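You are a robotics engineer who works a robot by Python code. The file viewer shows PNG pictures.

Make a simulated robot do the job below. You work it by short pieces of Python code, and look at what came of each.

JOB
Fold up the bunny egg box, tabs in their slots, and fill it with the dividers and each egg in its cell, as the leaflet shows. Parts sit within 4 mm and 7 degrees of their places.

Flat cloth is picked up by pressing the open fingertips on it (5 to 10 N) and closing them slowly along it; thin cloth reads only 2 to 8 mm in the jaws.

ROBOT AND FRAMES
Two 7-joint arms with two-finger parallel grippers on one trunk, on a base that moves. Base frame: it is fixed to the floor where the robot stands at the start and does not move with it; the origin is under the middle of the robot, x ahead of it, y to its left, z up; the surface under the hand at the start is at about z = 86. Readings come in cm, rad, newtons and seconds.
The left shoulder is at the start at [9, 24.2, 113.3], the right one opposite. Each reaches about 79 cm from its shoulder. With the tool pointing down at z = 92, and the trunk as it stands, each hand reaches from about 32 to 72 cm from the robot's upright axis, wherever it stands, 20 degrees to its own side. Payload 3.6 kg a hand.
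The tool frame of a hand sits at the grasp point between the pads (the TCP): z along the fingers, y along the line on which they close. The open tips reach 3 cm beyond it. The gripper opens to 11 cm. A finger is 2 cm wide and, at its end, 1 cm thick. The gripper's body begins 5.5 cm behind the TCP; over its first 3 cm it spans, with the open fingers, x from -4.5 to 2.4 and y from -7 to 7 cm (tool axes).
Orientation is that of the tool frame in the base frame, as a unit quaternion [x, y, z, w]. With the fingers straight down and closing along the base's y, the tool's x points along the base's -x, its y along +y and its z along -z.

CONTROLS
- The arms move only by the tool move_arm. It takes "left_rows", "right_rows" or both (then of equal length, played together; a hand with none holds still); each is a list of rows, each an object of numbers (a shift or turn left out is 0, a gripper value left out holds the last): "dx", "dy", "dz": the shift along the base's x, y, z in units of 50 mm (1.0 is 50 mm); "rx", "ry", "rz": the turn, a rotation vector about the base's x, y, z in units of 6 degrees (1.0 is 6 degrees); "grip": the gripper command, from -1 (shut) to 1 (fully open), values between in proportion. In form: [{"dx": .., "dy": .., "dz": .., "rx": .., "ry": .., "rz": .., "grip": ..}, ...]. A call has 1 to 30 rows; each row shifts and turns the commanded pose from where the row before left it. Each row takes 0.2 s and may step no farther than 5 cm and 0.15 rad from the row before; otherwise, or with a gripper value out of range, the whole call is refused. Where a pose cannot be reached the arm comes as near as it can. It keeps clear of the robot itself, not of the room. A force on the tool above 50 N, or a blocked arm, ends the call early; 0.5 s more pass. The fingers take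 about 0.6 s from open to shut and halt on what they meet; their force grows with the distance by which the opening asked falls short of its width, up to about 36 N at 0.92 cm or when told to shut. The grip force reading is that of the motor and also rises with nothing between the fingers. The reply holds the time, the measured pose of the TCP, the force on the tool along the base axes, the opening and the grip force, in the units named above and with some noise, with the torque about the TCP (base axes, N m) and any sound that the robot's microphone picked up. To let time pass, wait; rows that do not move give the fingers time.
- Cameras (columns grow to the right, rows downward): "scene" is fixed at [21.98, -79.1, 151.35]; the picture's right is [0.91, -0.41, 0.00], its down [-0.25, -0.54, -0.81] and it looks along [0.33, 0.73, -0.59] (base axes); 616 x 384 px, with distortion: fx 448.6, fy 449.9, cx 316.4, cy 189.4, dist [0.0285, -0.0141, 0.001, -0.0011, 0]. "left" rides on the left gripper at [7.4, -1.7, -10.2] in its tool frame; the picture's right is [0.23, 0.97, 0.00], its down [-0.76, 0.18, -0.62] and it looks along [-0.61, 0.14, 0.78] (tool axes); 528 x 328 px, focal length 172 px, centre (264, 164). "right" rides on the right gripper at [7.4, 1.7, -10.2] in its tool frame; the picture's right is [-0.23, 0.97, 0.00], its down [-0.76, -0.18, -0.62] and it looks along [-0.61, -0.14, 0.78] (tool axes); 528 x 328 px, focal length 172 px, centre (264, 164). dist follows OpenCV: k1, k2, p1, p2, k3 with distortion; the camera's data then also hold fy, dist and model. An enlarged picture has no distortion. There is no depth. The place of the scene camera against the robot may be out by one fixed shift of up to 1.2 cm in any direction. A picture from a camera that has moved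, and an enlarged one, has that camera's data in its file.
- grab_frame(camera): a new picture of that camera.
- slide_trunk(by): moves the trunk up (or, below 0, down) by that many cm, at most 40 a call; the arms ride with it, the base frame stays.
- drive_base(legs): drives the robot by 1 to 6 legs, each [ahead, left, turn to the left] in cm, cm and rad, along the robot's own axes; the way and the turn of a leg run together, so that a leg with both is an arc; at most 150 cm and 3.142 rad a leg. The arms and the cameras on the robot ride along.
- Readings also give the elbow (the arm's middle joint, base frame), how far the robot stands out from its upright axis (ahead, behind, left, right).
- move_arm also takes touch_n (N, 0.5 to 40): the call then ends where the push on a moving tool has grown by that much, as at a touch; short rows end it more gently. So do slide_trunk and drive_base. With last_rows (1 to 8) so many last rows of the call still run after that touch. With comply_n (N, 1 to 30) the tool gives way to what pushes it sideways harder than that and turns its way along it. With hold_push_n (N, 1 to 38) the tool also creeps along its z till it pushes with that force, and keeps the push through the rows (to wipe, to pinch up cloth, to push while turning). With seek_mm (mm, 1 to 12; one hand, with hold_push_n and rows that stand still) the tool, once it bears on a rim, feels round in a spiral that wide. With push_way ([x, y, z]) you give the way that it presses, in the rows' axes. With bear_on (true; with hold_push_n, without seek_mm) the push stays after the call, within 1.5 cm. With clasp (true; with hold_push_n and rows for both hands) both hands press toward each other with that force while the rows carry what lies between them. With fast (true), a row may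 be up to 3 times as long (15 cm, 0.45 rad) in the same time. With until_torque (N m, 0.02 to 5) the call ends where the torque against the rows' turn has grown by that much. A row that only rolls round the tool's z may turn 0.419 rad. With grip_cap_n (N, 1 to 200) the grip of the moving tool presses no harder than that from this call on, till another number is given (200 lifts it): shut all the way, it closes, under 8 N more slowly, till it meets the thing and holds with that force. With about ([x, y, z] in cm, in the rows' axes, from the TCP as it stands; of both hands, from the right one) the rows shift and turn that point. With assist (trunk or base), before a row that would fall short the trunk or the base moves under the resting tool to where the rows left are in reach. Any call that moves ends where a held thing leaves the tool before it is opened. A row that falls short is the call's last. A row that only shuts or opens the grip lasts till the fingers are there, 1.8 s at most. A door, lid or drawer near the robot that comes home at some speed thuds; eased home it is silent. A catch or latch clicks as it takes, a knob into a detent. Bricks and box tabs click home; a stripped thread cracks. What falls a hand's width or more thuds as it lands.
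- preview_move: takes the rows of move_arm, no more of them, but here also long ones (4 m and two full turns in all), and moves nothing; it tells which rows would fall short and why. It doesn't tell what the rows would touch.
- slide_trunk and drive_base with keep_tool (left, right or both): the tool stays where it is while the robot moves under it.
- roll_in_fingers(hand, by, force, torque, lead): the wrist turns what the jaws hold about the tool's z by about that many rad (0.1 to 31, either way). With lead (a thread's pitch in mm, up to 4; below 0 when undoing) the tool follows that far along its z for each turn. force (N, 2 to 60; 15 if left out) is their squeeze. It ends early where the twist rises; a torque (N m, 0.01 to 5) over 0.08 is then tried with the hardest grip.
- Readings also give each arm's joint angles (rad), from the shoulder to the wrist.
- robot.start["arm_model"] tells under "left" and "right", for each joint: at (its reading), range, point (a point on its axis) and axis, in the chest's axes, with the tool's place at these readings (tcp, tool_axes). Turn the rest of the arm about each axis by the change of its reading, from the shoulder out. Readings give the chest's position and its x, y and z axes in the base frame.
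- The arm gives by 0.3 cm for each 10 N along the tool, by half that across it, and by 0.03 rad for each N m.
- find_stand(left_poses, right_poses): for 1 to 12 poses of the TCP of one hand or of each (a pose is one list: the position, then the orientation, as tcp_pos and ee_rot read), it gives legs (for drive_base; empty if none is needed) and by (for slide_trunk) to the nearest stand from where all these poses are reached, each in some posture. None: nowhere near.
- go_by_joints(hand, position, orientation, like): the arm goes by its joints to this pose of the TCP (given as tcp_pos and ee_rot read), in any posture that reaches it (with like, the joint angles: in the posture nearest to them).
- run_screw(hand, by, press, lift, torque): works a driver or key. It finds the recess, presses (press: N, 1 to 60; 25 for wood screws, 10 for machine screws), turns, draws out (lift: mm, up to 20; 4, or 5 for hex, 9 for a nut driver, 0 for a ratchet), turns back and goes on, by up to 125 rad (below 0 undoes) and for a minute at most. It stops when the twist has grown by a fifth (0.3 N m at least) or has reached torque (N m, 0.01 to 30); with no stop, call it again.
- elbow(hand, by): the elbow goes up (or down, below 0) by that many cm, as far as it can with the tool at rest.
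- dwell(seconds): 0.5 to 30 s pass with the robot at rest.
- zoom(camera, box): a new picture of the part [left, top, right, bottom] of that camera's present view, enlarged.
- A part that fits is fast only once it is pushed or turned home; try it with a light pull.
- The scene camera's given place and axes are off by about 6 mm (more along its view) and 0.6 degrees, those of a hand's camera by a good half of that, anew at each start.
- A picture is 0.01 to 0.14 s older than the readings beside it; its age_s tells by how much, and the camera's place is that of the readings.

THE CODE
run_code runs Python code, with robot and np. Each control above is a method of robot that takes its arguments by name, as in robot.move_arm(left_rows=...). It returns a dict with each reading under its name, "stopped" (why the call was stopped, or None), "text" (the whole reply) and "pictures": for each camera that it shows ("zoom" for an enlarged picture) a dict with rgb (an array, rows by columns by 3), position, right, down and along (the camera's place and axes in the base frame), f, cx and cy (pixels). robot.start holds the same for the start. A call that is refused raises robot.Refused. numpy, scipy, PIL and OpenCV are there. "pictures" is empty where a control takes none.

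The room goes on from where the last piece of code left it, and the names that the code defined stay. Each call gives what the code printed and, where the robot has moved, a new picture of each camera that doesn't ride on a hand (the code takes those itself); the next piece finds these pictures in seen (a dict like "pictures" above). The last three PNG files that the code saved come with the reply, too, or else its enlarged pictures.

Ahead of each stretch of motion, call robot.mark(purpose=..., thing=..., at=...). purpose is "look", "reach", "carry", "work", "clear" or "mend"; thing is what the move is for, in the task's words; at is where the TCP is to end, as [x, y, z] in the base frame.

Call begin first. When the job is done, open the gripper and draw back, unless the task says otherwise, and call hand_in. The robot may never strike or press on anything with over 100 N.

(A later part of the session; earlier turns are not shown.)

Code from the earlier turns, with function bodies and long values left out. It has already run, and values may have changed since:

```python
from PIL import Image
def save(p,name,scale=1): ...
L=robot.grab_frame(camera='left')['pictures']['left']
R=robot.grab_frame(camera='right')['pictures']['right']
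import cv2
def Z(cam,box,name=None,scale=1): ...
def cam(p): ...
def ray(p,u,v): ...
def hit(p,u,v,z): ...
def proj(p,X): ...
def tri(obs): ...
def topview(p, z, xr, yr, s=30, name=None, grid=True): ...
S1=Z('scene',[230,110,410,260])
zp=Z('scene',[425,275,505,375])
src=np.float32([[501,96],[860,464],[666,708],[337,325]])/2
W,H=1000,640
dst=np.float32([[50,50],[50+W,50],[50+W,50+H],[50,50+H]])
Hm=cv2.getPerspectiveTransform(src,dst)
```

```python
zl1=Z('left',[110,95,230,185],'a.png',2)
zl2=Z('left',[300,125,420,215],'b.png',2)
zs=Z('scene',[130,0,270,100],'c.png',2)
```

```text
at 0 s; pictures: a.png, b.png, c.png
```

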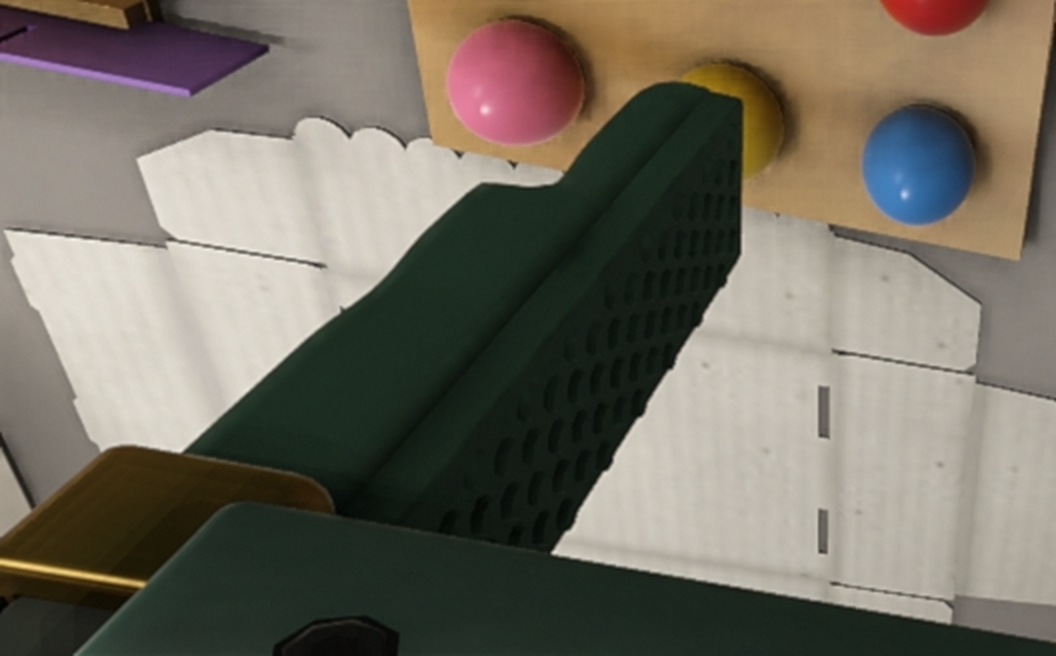

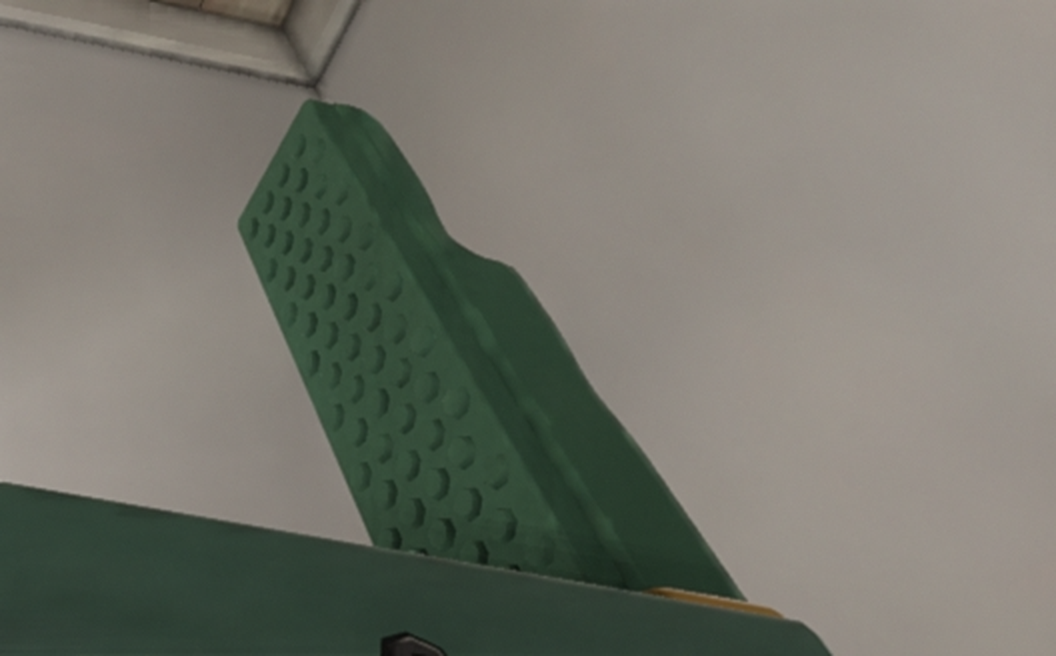

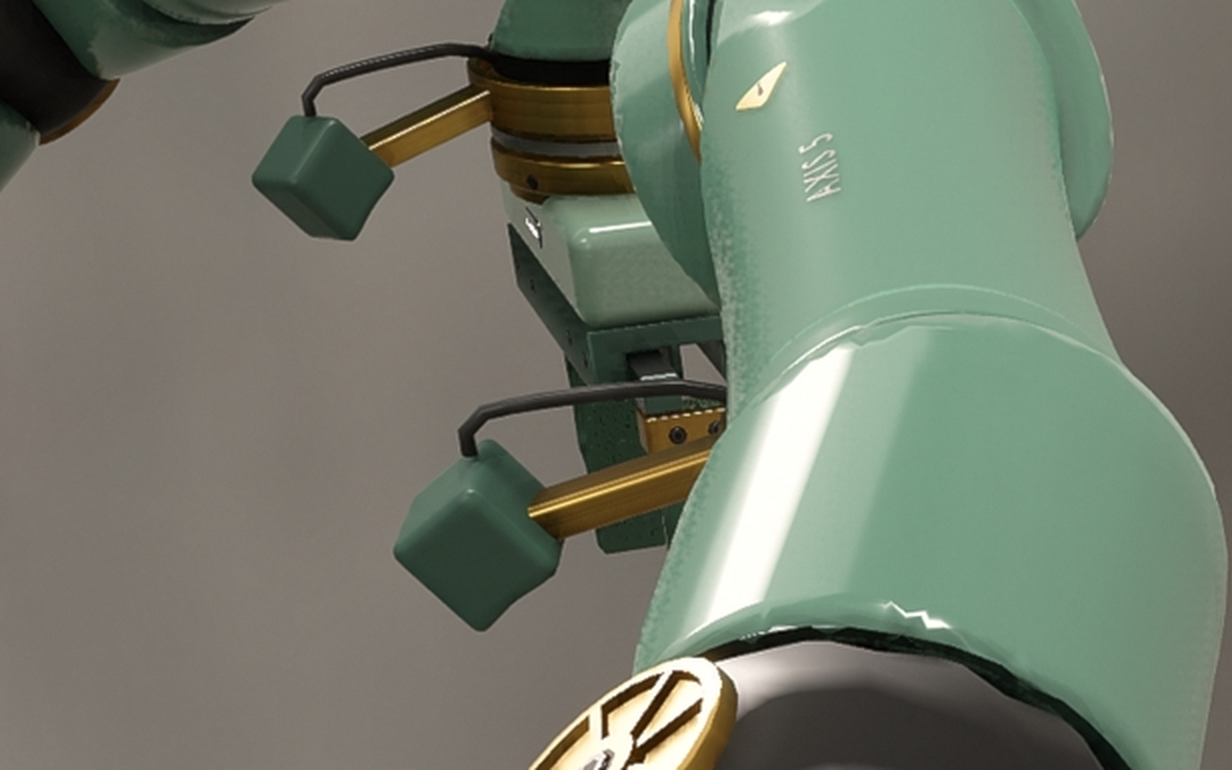

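```python
from scipy.spatial.transform import Rotation as Rot
st=robot.start
def pose(r,h): return np.array(r[h+'_tcp_pos'],float),Rot.from_quat(r[h+'_ee_rot'])
pL,RL=pose(st,'left')
def ray_tool(p,u,v,P,Rm):
    o,d=ray(p,u,v); return Rm.inv().apply(o-P),Rm.inv().apply(d)
def hit_tool(p,u,v,P,Rm,ax,val):
    o,d=ray_tool(p,u,v,P,Rm); return o+d*(val-o[ax])/d[ax]
print(zl1['rgb'].shape,zl1['f'])
for nm,(u,v) in dict(tipA=(741,99),tipB=(740,255),farA=(350,500),farB=(553,550)).items():
    print(nm,hit_tool(zl1,u/2,v/2,pL,RL,1,-5.5).round(2))
for nm,(u,v) in dict(tipA=(306,101),tipB=(238,222),farA=(600,580),farB=(372,545)).items():
    print(nm,hit_tool(zl2,u/2,v/2,pL,RL,1,5.5).round(2))
for (u,v) in [(700,87),(665,83),(635,95),(560,182),(483,183),(380,285),(190,452)]:
    print('outer1',hit_tool(zl1,u/2,v/2,pL,RL,0,1.0).round(2))
for (u,v) in [(325,102),(355,106),(385,128),(445,235),(512,266),(590,380),(742,598)]:
    print('outer2',hit_tool(zl2,u/2,v/2,pL,RL,0,1.0).round(2))
ZL=Z('left',[85,45,265,190]); ZR=Z('right',[270,35,450,190])
topview(ZL,86,(38,76),(-18,28),24,'a.png',1)
topview(ZR,86,(38,76),(-18,28),24,'b.png',1);
```

```text
(328, 528, 3) 625.7
tipA [ 1.34 -5.5   3.19]
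tipB [-0.56 -5.5   3.15]
farA [ 1.87 -5.5  -4.46]
farB [-0.56 -5.5  -2.15]
tipA [1.42 5.5  2.68]
tipB [-0.41  5.5   2.74]
farA [ 1.52  5.5  -4.35]
farB [-0.5   5.5  -2.39]
outer1 [ 1.   -6.2   4.02]
outer1 [ 1.   -6.55  3.92]
outer1 [ 1.   -6.71  3.45]
outer1 [ 1.   -6.63  1.22]
outer1 [ 1.  -7.2  0.9]
outer1 [ 1.   -7.15 -1.05]
outer1 [ 1.   -7.21 -3.37]
outer2 [1.   6.29 3.68]
outer2 [1.   6.73 3.75]
outer2 [1.   6.99 3.31]
outer2 [1.   6.83 1.  ]
outer2 [1.   7.49 0.64]
outer2 [ 1.    7.47 -1.19]
outer2 [ 1.    7.47 -3.78]
at 0 s; pictures: a.png, b.png
```

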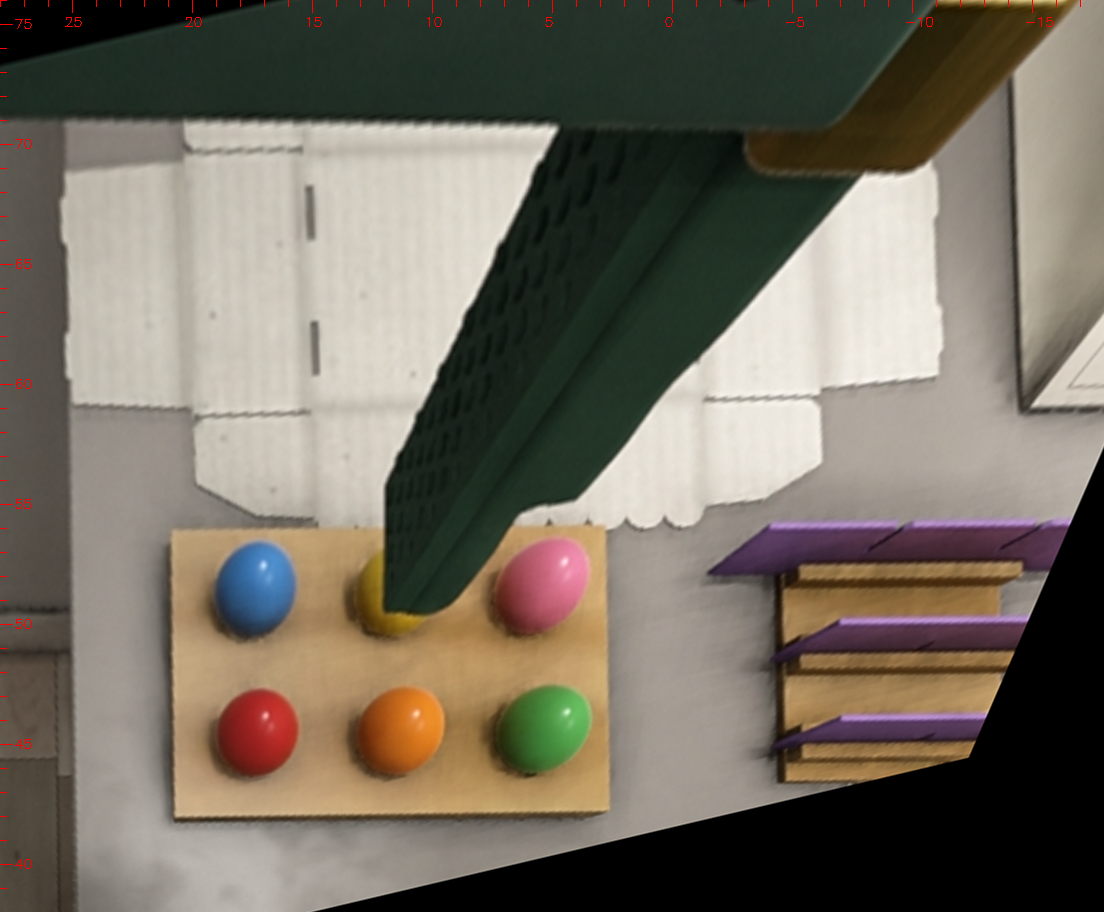

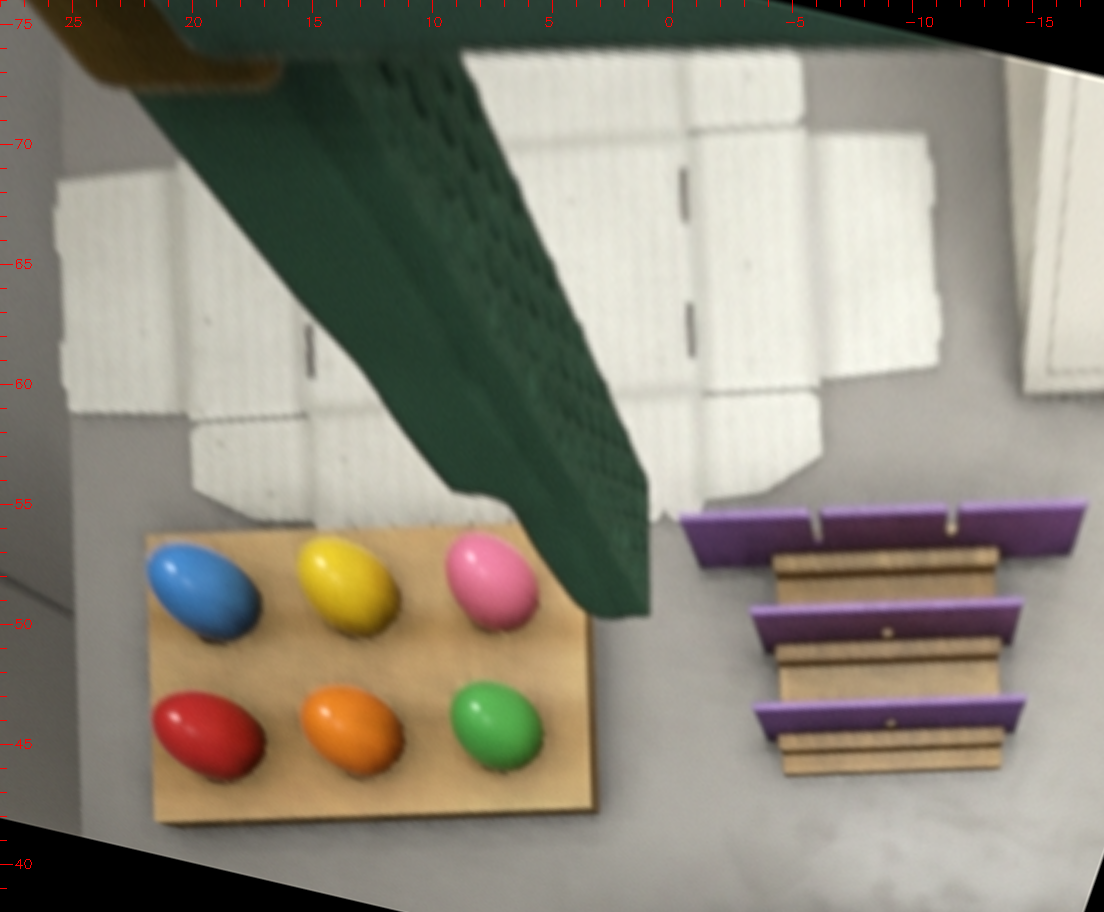

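```python
S0=robot.start['pictures']['scene']
def undist(p,u,v):
    if p.get('dist') is None: return u,v
    K=np.array([[p['f'],0,p['cx']],[0,p['fy'],p['cy']],[0,0,1]])
    q=cv2.undistortPoints(np.array([[[u,v]]],float),K,np.array(p['dist']),P=K)[0,0]; return q
# left cam floor points
for nm,(u,v) in dict(corner=(660,272),lw=(780,30),bw=(520,243)).items(): print(nm,hit(L,u/2,v/2,0).round(1))
# leaflet corners from the scene
for nm,(u,v) in dict(bl=(352,233),tablefl=(203,178)).items(): print(nm,hit(S0,*undist(S0,u,v),86).round(1))
o,d=ray(S0,*undist(S0,425,110)); 
for y in (-14.5,-16.5): print('leaf top-left',(o+d*(y-o[1])/d[1]).round(1))
o,d=ray(S0,*undist(S0,616,232)); print(o,d)
zr1=Z('right',[130,130,250,220],'a.png',2)
zr2=Z('right',[300,100,420,190],'b.png',2)
save(S0,'c.png',2);
```

```text
corner [88.5 90.4  0. ]
lw [13.  87.8  0. ]
bw [89.3 32.5  0. ]
bl [ 59.2 -16.   86. ]
tablefl [34.6 18.  86. ]
leaf top-left [ 75.  -14.5 111.3]
leaf top-left [ 73.3 -16.5 112.6]
[ 21.98 -79.1  151.35] [ 0.75939028  0.33892769 -0.55538673]
at 0 s; pictures: a.png, b.png, c.png
```

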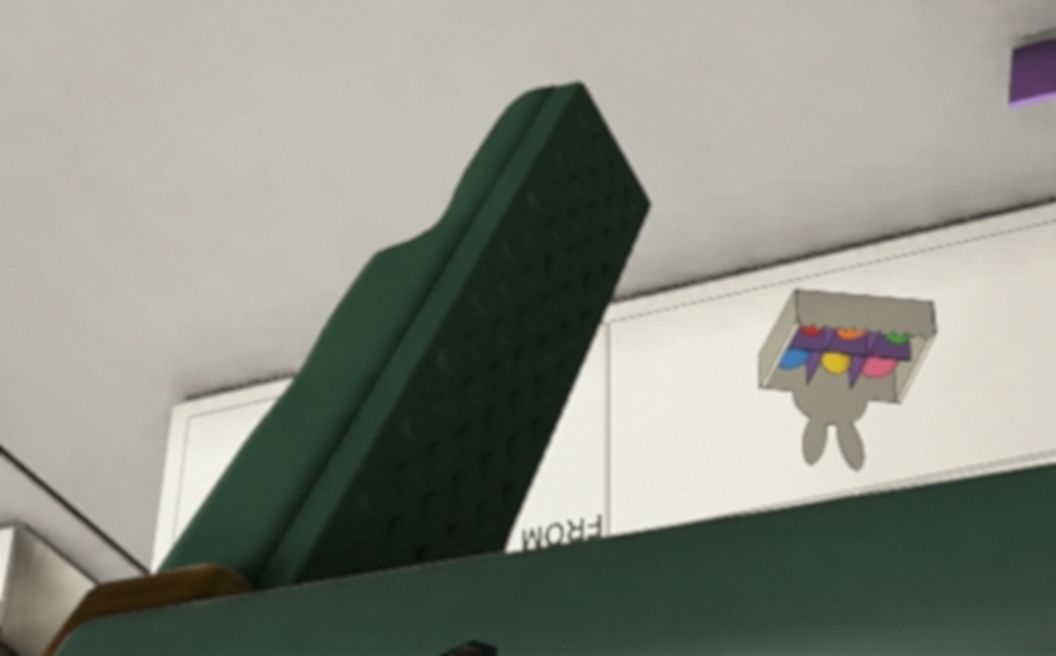

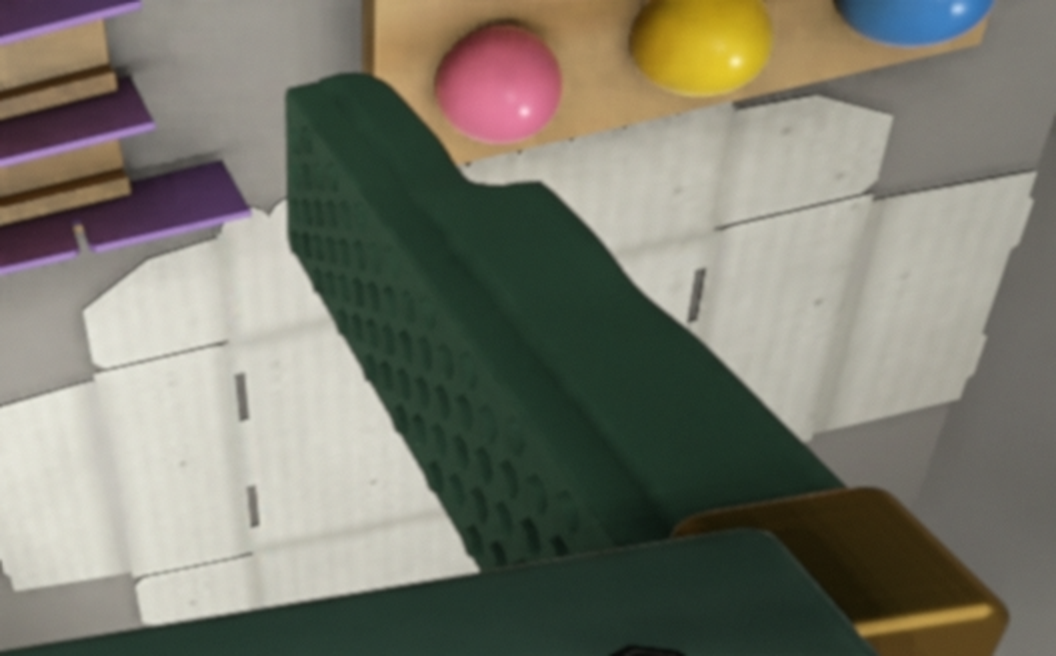

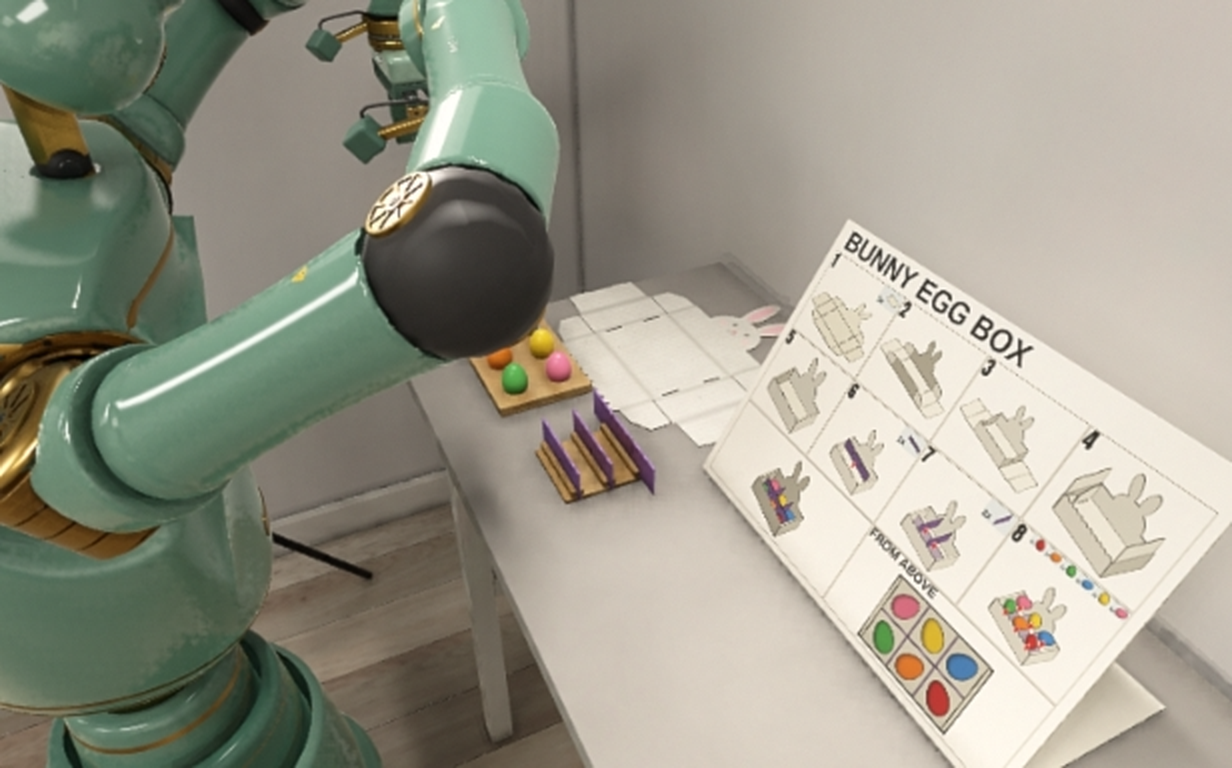

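```python
for (u,v) in [(97,108),(103,160),(133,250),(135,275),(125,315),(150,335),(175,360),(190,383)]:
    o,d=ray(S0,*undist(S0,u,v)); t=-(o[:2]@d[:2])/(d[:2]@d[:2]); X=o+t*d
    X0=o+d*(0-o[1])/d[1]
    print((u,v),X.round(1),np.linalg.norm(X[:2]).round(1),X0.round(1))
print('leg foot',hit(S0,*undist(S0,246,370),0).round(1),hit(S0,*undist(S0,256,367),0).round(1))
def ori(yaw=0,tx=0,ty=0):
    # start: fingers down, closing along y; yaw about z, then lean: hand's top toward +y (tx>0) / toward +x (ty>0)
    return Rot.from_euler('y',ty,degrees=True)*Rot.from_euler('x',-tx,degrees=True)*Rot.from_euler('z',yaw,degrees=True)*Rot.from_quat([0,1,0,0])
def P7(p,r): return [float(x) for x in p]+[float(x) for x in r.as_quat()]
print(ori(90).as_matrix().round(2))
rp=[P7([70,1,89],ori(90)),P7([59,0.5,89],ori(90)),P7([64.7,-8,89],ori(90)),P7([64.7,-1,90],ori(0,0,-15)),P7([45,-9,92],ori(90))]
lp=[P7([64,13,88.6],ori(-90,30)),P7([64,22,89],ori(-90)),P7([64,15,90],ori(0,0,-15)),P7([45,17,90],ori(0))]
r=robot.find_stand(left_poses=lp,right_poses=rp); print(r)
```

```text
(97, 108) [ 17.    1.1 116.5] 17.1 [ 17.1   0.  117. ]
(103, 160) [ 15.3   1.3 106.3] 15.3 [ 15.4   0.  107. ]
(133, 250) [15.3  1.3 83.4] 15.3 [15.4  0.  84.5]
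(135, 275) [14.1  1.4 76.1] 14.1 [14.2  0.  77.4]
(125, 315) [ 9.3  1.5 64.7] 9.4 [ 9.5  0.  66.3]
(150, 335) [12.9  1.5 55. ] 13.0 [13.1  0.  56.8]
(175, 360) [16.7  1.1 42.4] 16.7 [16.8  0.  43.9]
(190, 383) [18.7  0.8 30.4] 18.7 [18.7  0.  31.5]
leg foot [37.5 17.3  0. ] [41.2 16.9  0. ]
[[-0. -1.  0.]
 [-1.  0.  0.]
 [-0.  0. -1.]]
{'stopped': None, 'text': 'legs: [[15.0, -7.5, 0.0], [0.0, 0.0, 0.262]]\nby: 0.0', 'legs': [[15.0, -7.5, 0.0], [0.0, 0.0, 0.262]], 'by': 0.0, 'pictures': {}}
at 0 s; pictures: scene
```

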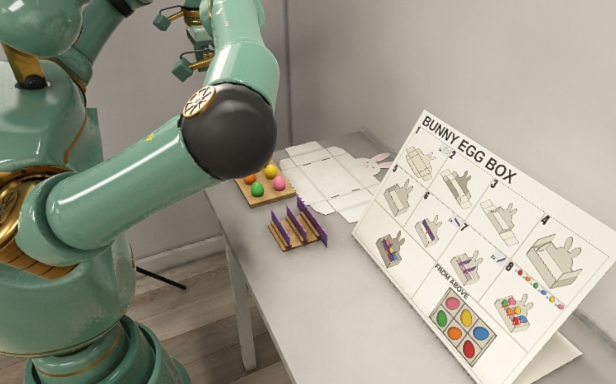

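```python
a=topview(L,20,(-10,50),(-50,50),6,None,2); b=topview(R,20,(-10,50),(-50,50),6,None,2); c=topview(S0,20,(-10,50),(-50,50),6,None,2)
Image.fromarray(np.vstack([a,b,c])).save('a.png')
AM=robot.start['arm_model']
def fk_chest(h,q,full=False):
    m=AM[h]; Rm=np.eye(3); t=np.zeros(3); pts=[];axs=[]
    for i in range(7):
        p=Rm@np.array(m['point'][i])+t; a=Rm@np.array(m['axis'][i]); a/=np.linalg.norm(a)
        Ri=Rot.from_rotvec(a*(q[i]-m['at'][i])).as_matrix()
        Rm=Ri@Rm; t=Ri@(t-p)+p; pts.append(p); axs.append(a)
    P=Rm@np.array(m['tcp'])+t; A=Rm@np.array(m['tool_axes']).T
    return (P,A,np.array(pts),np.array(axs))
def chest(r): return np.array(r['chest position'],float),np.array(r['chest axes'],float).T
def fk(h,q,C):
    P,A,pts,axs=fk_chest(h,q); return C[1]@P+C[0],C[1]@A,pts@C[1].T+C[0],axs@C[1].T
def ik(h,P,Rt,q0,C,it=60,null=0.0):
    q=np.array(q0,float); rg=np.array(AM[h]['range']); At=Rt.as_matrix()
    for k in range(it):
        p,A,pts,axs=fk(h,q,C)
        e=np.r_[(np.array(P)-p)/20,Rot.from_matrix(At@A.T).as_rotvec()]
        if np.linalg.norm(e)<1e-4: break
        J=np.vstack([np.cross(axs,p-pts).T/20,axs.T])
        dq=J.T@np.linalg.solve(J@J.T+1e-3*np.eye(6),e)
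        dq*=min(1,0.2/np.abs(dq).max()); q=np.clip(q+dq,rg[:,0]+.02,rg[:,1]-.02)
    return q,np.linalg.norm(e)
C0=chest(st)
for h in('left','right'):
    p,A,pts,axs=fk(h,st[h+'_joint angles'],C0); print(h,p.round(2),pts[3].round(1),pts[5].round(1),axs[5].round(2))
def moved(C,dx,dy,th):
    Rz=Rot.from_euler('z',th,degrees=True).as_matrix(); return Rz@C[0]+[dx,dy,0],Rz@C[1]
from scipy.spatial.transform import Slerp
def ikpath(h,q,C,P,Rt,n=12):
    p,A,_,_=fk(h,q,C); sl=Slerp([0,1],Rot.concatenate([Rot.from_matrix(A),Rt]))
    for s in np.linspace(0,1,n+1)[1:]:
        q,e=ik(h,p+(np.array(P)-p)*s,sl(s),q,C)
    return q,e
C1=moved(C0,11,-1,6)
for h,ps in(('right',rp),('left',lp)):
    for p in ps:
        q,e=ikpath(h,st[h+'_joint angles'],C1,p[:3],Rot.from_quat(p[3:])); print(h,p[:3],q.round(2),round(e,3),fk(h,q,C1)[2][3].round(0))
```

```text
left [ 41.1   24.4  112.86] [ 26.2  48.  124.3] [ 41.1  24.4 131.9] [-0.82  0.28  0.5 ]
right [ 39.52 -11.51 114.54] [ 31.1 -39.  129.9] [ 39.5 -11.5 133.5] [-0.55  0.67 -0.5 ]
right [70.0, 1.0, 89.0] [ 1.95  0.08 -2.1   1.13 -1.57  1.42 -2.98] 1.113 [ 53. -21. 117.]
right [59.0, 0.5, 89.0] [ 2.11  0.17 -2.18  1.69 -1.57  1.19 -2.98] 0.635 [ 53. -24. 122.]
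right [64.7, -8.0, 89.0] [ 2.11  0.37 -2.24  1.63 -1.57  1.22 -2.98] 0.903 [ 52. -30. 122.]
right [64.7, -1.0, 90.0] [ 1.91  0.32 -1.91  1.7  -2.16  1.47 -2.04] 0.0 [ 53. -28. 117.]
right [45.0, -9.0, 92.0] [ 2.52  0.28 -2.4   2.41 -1.58  0.82 -2.98] 0.124 [ 47. -28. 133.]
left [64.0, 13.0, 88.6] [ 1.24  0.52 -1.04  1.54  2.   -1.7  -0.3 ] 0.0 [ 41.  40. 100.]
left [64.0, 22.0, 89.0] [ 1.36  0.54 -1.13  1.56  2.   -2.22  0.01] 0.0 [ 42.  40. 103.]
left [64.0, 15.0, 90.0] [ 1.63  0.52 -1.55  1.76  1.73 -1.72  1.68] 0.0 [ 44.  40. 110.]
left [45.0, 17.0, 90.0] [ 1.73  0.74 -1.7   2.35  2.   -1.78  2.06] 0.0 [ 40.  45. 112.]
at 0 s; pictures: a.png
```

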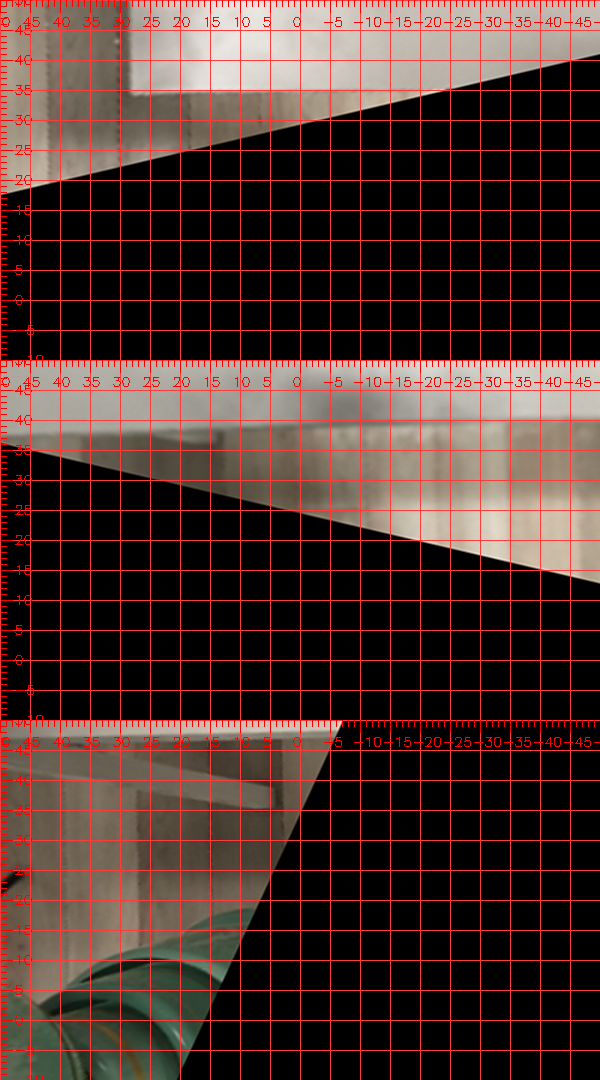

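```python
rng=np.random.default_rng(0)
C1=moved(C0,12,-1,6)
def sols(h,P,Rt,C,n=60,seed=None):
    out=[]; rg=np.array(AM[h]['range'])
    for k in range(n):
        q0=np.array(seed if seed is not None else [1.6,0.5,-1.5,1.6,0,0,0],float); q0[4:]=rng.uniform(rg[4:,0],rg[4:,1])
        q,e=ik(h,P,Rt,q0,C,100)
        if e<1e-3: out.append(q)
    return out
for P,Rt in [([70,1,89],ori(90)),([64.7,-1,90],ori(0,0,-15))]:
    s=sols('right',P,Rt,C1,24)
    for q in sorted(s,key=lambda q:q[5])[::2]:
        p,A,pts,axs=fk('right',q,C1); print(q.round(2),pts[3].round(0),(axs[5]*np.sign(axs[5][2])).round(2))
    print()
```

```text
[ 1.29  0.05 -0.89  1.18  1.78 -2.44  0.32] [ 52. -20. 100.] [-0.82 -0.27  0.5 ]
[ 1.6   0.18 -1.46  1.18  2.01 -1.92  0.15] [ 54. -23. 108.] [-0.86 -0.13  0.5 ]
[ 1.64  0.18 -1.53  1.18  2.04 -1.86  0.13] [ 55. -24. 109.] [-0.86 -0.11  0.5 ]
[ 1.79  0.16 -1.8   1.18  2.17 -1.64  0.03] [ 55. -23. 113.] [-0.87 -0.03  0.5 ]
[ 2.16 -0.09 -2.55  1.18  2.8  -1.11 -0.42] [ 52. -16. 123.] [-0.79  0.35  0.5 ]
[ 2.16 -0.09 -2.55  1.19 -0.95  1.11  2.12] [ 52. -16. 123.] [ 0.45 -0.74  0.5 ]
[ 1.63  0.18 -1.52  1.18 -2.3   1.87  2.09] [ 55. -23. 109.] [ 0.43 -0.75  0.5 ]
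[ 1.6   0.18 -1.46  1.18 -2.38  1.92  2.05] [ 54. -23. 108.] [ 0.4  -0.77  0.5 ]
[ 1.58  0.17 -1.42  1.18 -2.43  1.96  2.03] [ 54. -23. 108.] [ 0.39 -0.78  0.5 ]
[ 1.24  0.   -0.79  1.18  2.84  2.55  1.44] [ 51. -19.  99.] [-0.11 -0.86  0.5 ]

[ 1.6   0.37 -1.52  1.74  1.76 -1.89  2.08] [ 54. -29. 108.] [-0.86 -0.42  0.29]
[ 2.34  0.02 -2.47  1.74  2.06 -0.82  1.75] [ 51. -20. 128.] [-0.95 -0.15  0.26]
[ 2.38 -0.03 -2.53  1.74  2.13 -0.74  1.69] [ 50. -19. 129.] [-0.96 -0.1   0.26]
[ 2.04  0.27 -2.07  1.74 -2.01  1.3  -1.92] [ 54. -27. 120.] [ 0.66 -0.3   0.69]
[ 1.72  0.36 -1.67  1.74 -2.43  1.74 -2.16] [ 54. -29. 112.] [ 0.57 -0.48  0.67]
[ 1.57  0.36 -1.48  1.74 -2.65  1.94 -2.32] [ 54. -29. 107.] [ 0.49 -0.59  0.65]
[ 1.16  0.22 -0.97  1.74  2.84  2.54 -2.98] [ 50. -26.  97.] [ 0.01 -0.85  0.52]
[ 1.16  0.22 -0.97  1.74  2.84  2.55 -2.98] [ 50. -26.  97.] [ 0.   -0.85  0.52]
at 0 s; pictures: none, as the robot has not moved
```

```python
pR,RR=pose(st,'right')
for nm,(u,v) in dict(tipA=(582,82),tipB=(650,204),farA=(300,580),farB=(505,550)).items():
    print(nm,hit_tool(zr1,u/2,v/2,pR,RR,1,-5.5).round(2))
for nm,(u,v) in dict(tipA=(288,92),tipB=(290,240),farA=(600,540),farB=(482,570)).items():
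    print(nm,hit_tool(zr2,u/2,v/2,pR,RR,1,5.5).round(2))
def mosaic(camname,z,xr,yr,s=40,name=None,grid=1,tile=7.0,zmin=88):
    base=robot.grab_frame(camera=camname)['pictures'][camname]
    Hh,Ww=base['rgb'].shape[:2]
    xs=np.arange(xr[1],xr[0],-1/s); ys=np.arange(yr[1],yr[0],-1/s)
    Y,X=np.meshgrid(ys,xs); P=np.stack([X,Y,np.full_like(X,z)],-1)
    uv=proj(base,P); front=((P-base['position'])@base['along'])>0.5
    ok=front&(uv[...,0]>0)&(uv[...,0]<Ww)&(uv[...,1]>0)&(uv[...,1]<Hh)
    out=np.zeros(P.shape,np.uint8); best=np.full(X.shape,1e9); pics=[]
    if ok.any():
        u0,u1,v0,v1=uv[ok][:,0].min(),uv[ok][:,0].max(),uv[ok][:,1].min(),uv[ok][:,1].max()
        tw=Ww/4.; th=Hh/4.
        nu=max(1,int(np.ceil((u1-u0)/(tw*.9)))); nv=max(1,int(np.ceil((v1-v0)/(th*.9))))
        for cu in u0+(np.arange(nu)+.5)*(u1-u0)/nu:
            for cv in v0+(np.arange(nv)+.5)*(v1-v0)/nv:
                if not (ok&(abs(uv[...,0]-cu)<tw/2)&(abs(uv[...,1]-cv)<th/2)).any(): continue
                l=int(np.clip(cu-tw/2,0,Ww-tw)); t=int(np.clip(cv-th/2,0,Hh-th))
                p=Z(camname,[l,t,int(l+tw),int(t+th)]); pics.append(p)
                q=proj(p,P).astype(np.float32); h2,w2=p['rgb'].shape[:2]
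                d=np.maximum(abs(q[...,0]/w2-.5),abs(q[...,1]/h2-.5)); m=front&(d<.498)&(d<best)
                im=cv2.remap(np.ascontiguousarray(p['rgb']),q[...,0],q[...,1],cv2.INTER_CUBIC)
                out[m]=im[m]; best[m]=d[m]
    M=dict(img=out,xr=xr,yr=yr,s=s,z=z,base=base,pics=pics)
    if name: showM(M,name)
    return M
def showM(M,name,pts=None,lines=None):
    im=M['img'].copy(); xr,yr,s=M['xr'],M['yr'],M['s']
    for x in range(int(np.ceil(xr[0])),int(xr[1])+1):
        r=int(round((xr[1]-x)*s)); cv2.line(im,(0,r),(12 if x%5==0 else 6,r),(255,0,0),1)
        if x%5==0: cv2.putText(im,str(x),(14,r+4),0,0.45,(255,0,0),1)
    for y in range(int(np.ceil(yr[0])),int(yr[1])+1):
        c=int(round((yr[1]-y)*s)); cv2.line(im,(c,0),(c,12 if y%5==0 else 6),(255,0,0),1)
        if y%5==0: cv2.putText(im,str(y),(c-8,26),0,0.45,(255,0,0),1)
    Image.fromarray(im).save(name)
def Mxy(M,c,r): return np.array([M['xr'][1]-r/M['s'],M['yr'][1]-c/M['s'],M['z']])
MS=mosaic('scene',86.15,(52,86),(-15,25),32,'a.png')
ML0=mosaic('left',86.15,(50,74),(-13,27),32,'b.png')
MR0=mosaic('right',86.15,(50,76),(-13,27),32,'c.png')
```

```text
tipA [ 1.25 -5.5   2.68]
tipB [-0.63 -5.5   2.7 ]
farA [ 1.17 -5.5  -4.44]
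farB [-0.72 -5.5  -2.73]
tipA [1.37 5.5  2.59]
tipB [-0.4   5.5   2.54]
farA [ 1.22  5.5  -4.34]
farB [-0.47  5.5  -2.87]
at 0 s; pictures: a.png, b.png, c.png
```

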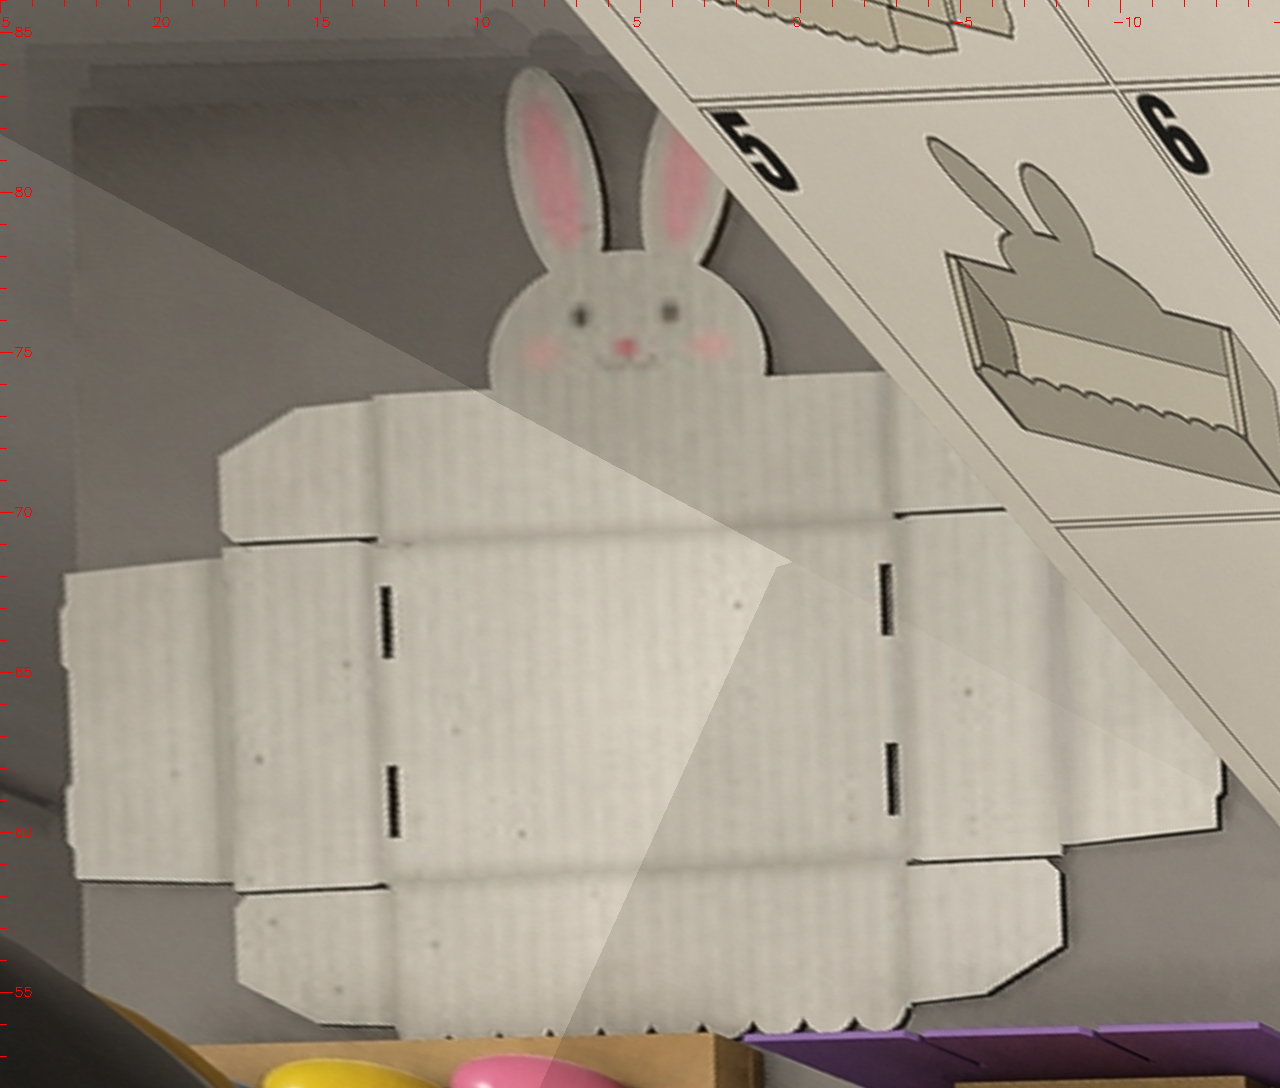

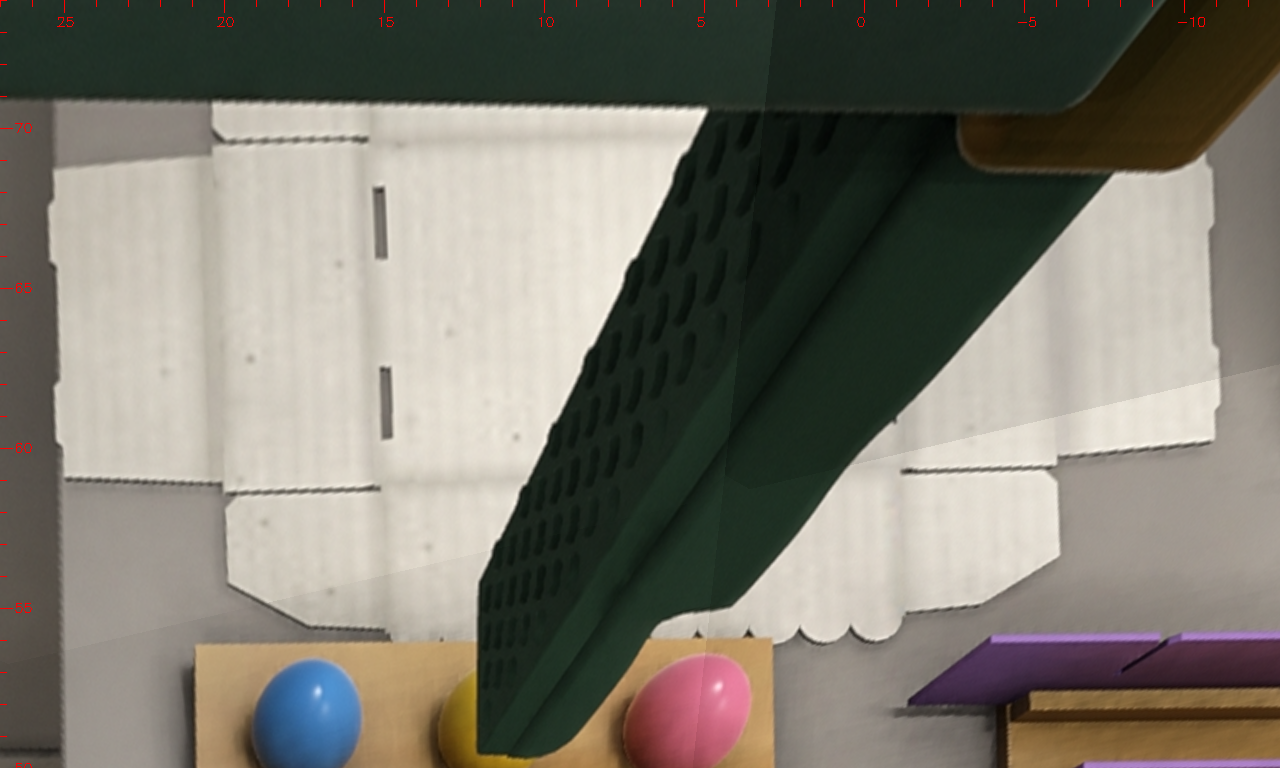

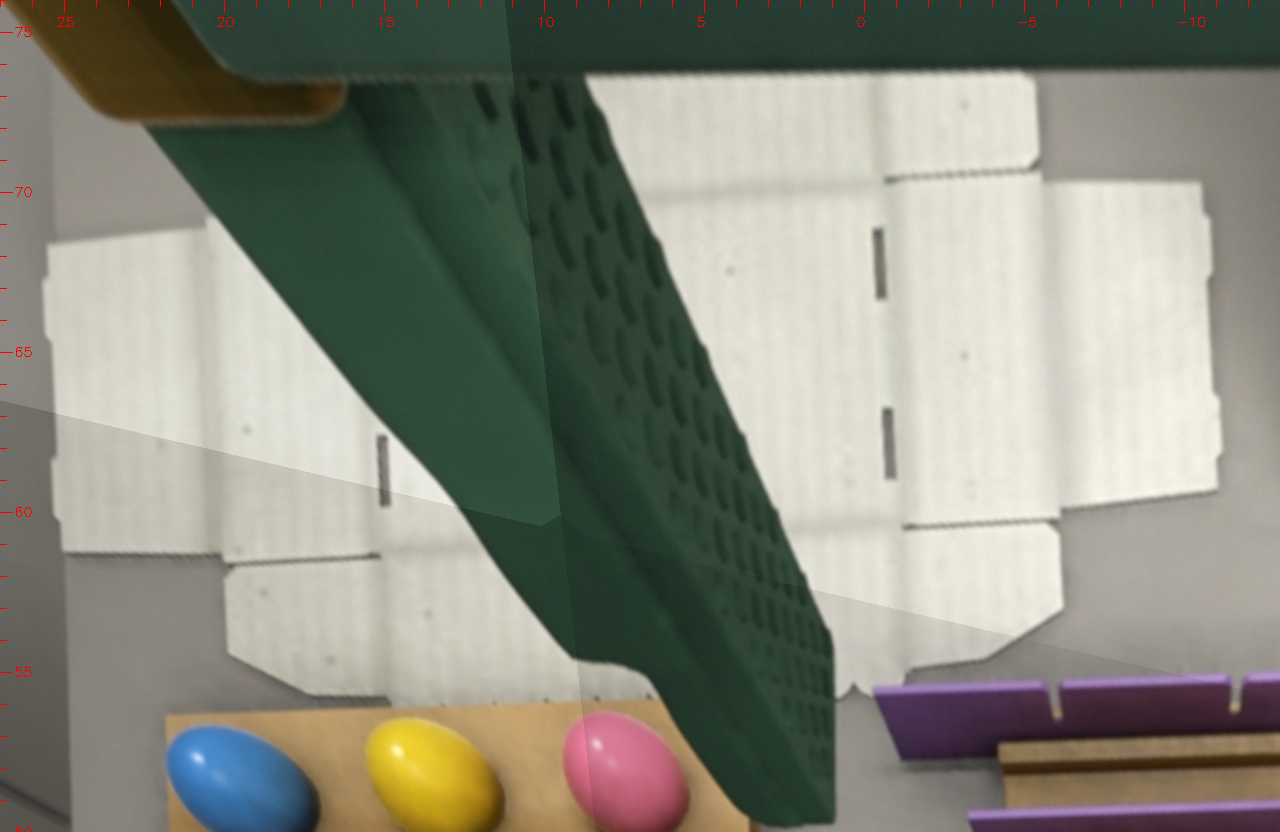

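```python
OBS=[]   # (camname, pic, feature, u, v)
def addobs(camname,M,d):
    for k,(c,r) in d.items():
        uv=proj(M['pics'][0],Mxy(M,c,r)); OBS.append((camname,{kk:vv for kk,vv in M['pics'][0].items() if kk!='rgb'},k,uv[0],uv[1]))
addobs('scene',MS,dict(sLB=(386,622),sLF=(393,801),sRB=(886,599),sRF=(893,779),A=(259,760),B=(968,692),C=(737,605),D=(522,833),cFL=(238,982),cFR=(1062,946),iRF=(1217,827),iLF=(77,879),iLB=(64,574)))
addobs('left',ML0,dict(sLB=(380,223),sLF=(386,403),A=(251,358),D=(516,437),cFL=(229,584),cFR=(1060,555),iRF=(1214,440),iLF=(64,480),iLB=(54,169)))
addobs('right',MR0,dict(sLF=(383,470),sRB=(879,263),sRF=(889,443),A=(247,429),B=(964,356),C=(730,270),cFL=(228,654),cFR=(1063,609),iRF=(1218,490),iLF=(63,552),iLB=(47,244)))
last=dict(st)
def brief(r,hs=('left','right')):
    s=f"t={r.get('clock')} stopped={r.get('stopped')}"
    for h in hs:
        if h+'_tcp_pos' in r:
            s+=f"\n {h}: p={r[h+'_tcp_pos']} q={r[h+'_ee_rot']} F={r[h+'_contact_force']} M={r[h+'_moment']} w={r[h+'_width']} gf={r[h+'_finger_force']}"
    known=('clock','left_','right_','trunk','robot x','stands','chest')
    ex=[l for l in r['text'].split('\n') if not l.startswith(known)]
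    print(s,'\n',' | '.join(ex))
robot.mark(purpose='reach',thing='bunny egg box',at=[51,-11.6,114.4])
r=robot.drive_base(legs=[[11.5,0,0]]); last=r
print(r['text'])
```

```text
clock: 2.2
left_tcp_pos: [52.7, 24.37, 112.91]
left_ee_rot: [0.0, 1.0, 0.0, 0.0]
left_contact_force: [0.3, 0.0, 0.5]
left_moment: [0.04, -0.01, 0.01]
left_width: 11.0
left_finger_force: 0.1
left_joint angles: [2.349, 0.956, -1.639, 2.014, 2.857, -2.243, 1.904]
left_elbow: [37.69, 48.02, 124.06]
right_tcp_pos: [51.17, -11.57, 114.35]
right_ee_rot: [0.0, 1.0, 0.0, -0.001]
right_contact_force: [0.0, -0.2, 0.0]
right_moment: [-0.01, -0.04, -0.02]
right_width: 11.0
right_finger_force: 0.1
right_joint angles: [2.421, 0.586, -1.653, 1.944, -1.628, 2.007, -2.45]
right_elbow: [42.85, -39.04, 129.73]
trunk travel left (down, up): [-25.0, 51.3]
robot x, y, heading: [11.55, -0.39, 0.002]
stands out: [46.6, 27.5, 54.5, 45.1]
chest position: [18.68, -0.01, 113.68]
chest axes: [[0.9806, 0.0, -0.1962], [0.0, 1.0, -0.0001], [0.1962, 0.0001, 0.9806]]
at 2 s; pictures: scene
```

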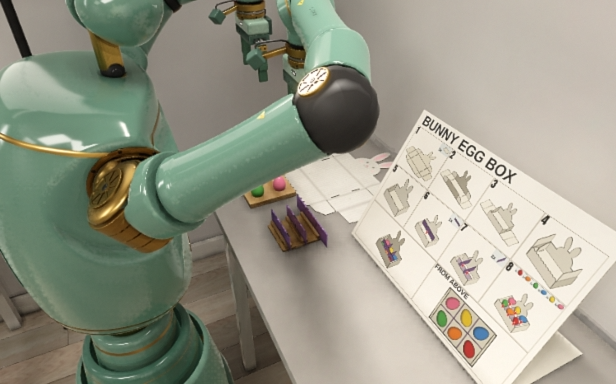

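```python
ML1=mosaic('left',86.15,(52,86),(-15,27),30,'a.png')
MR1=mosaic('right',86.15,(52,86),(-17,27),30,'b.png')
MR1b=mosaic('right',86.0,(38,60),(-22,24),28,'c.png')
```

```text
at 2 s; pictures: a.png, b.png, c.png
```

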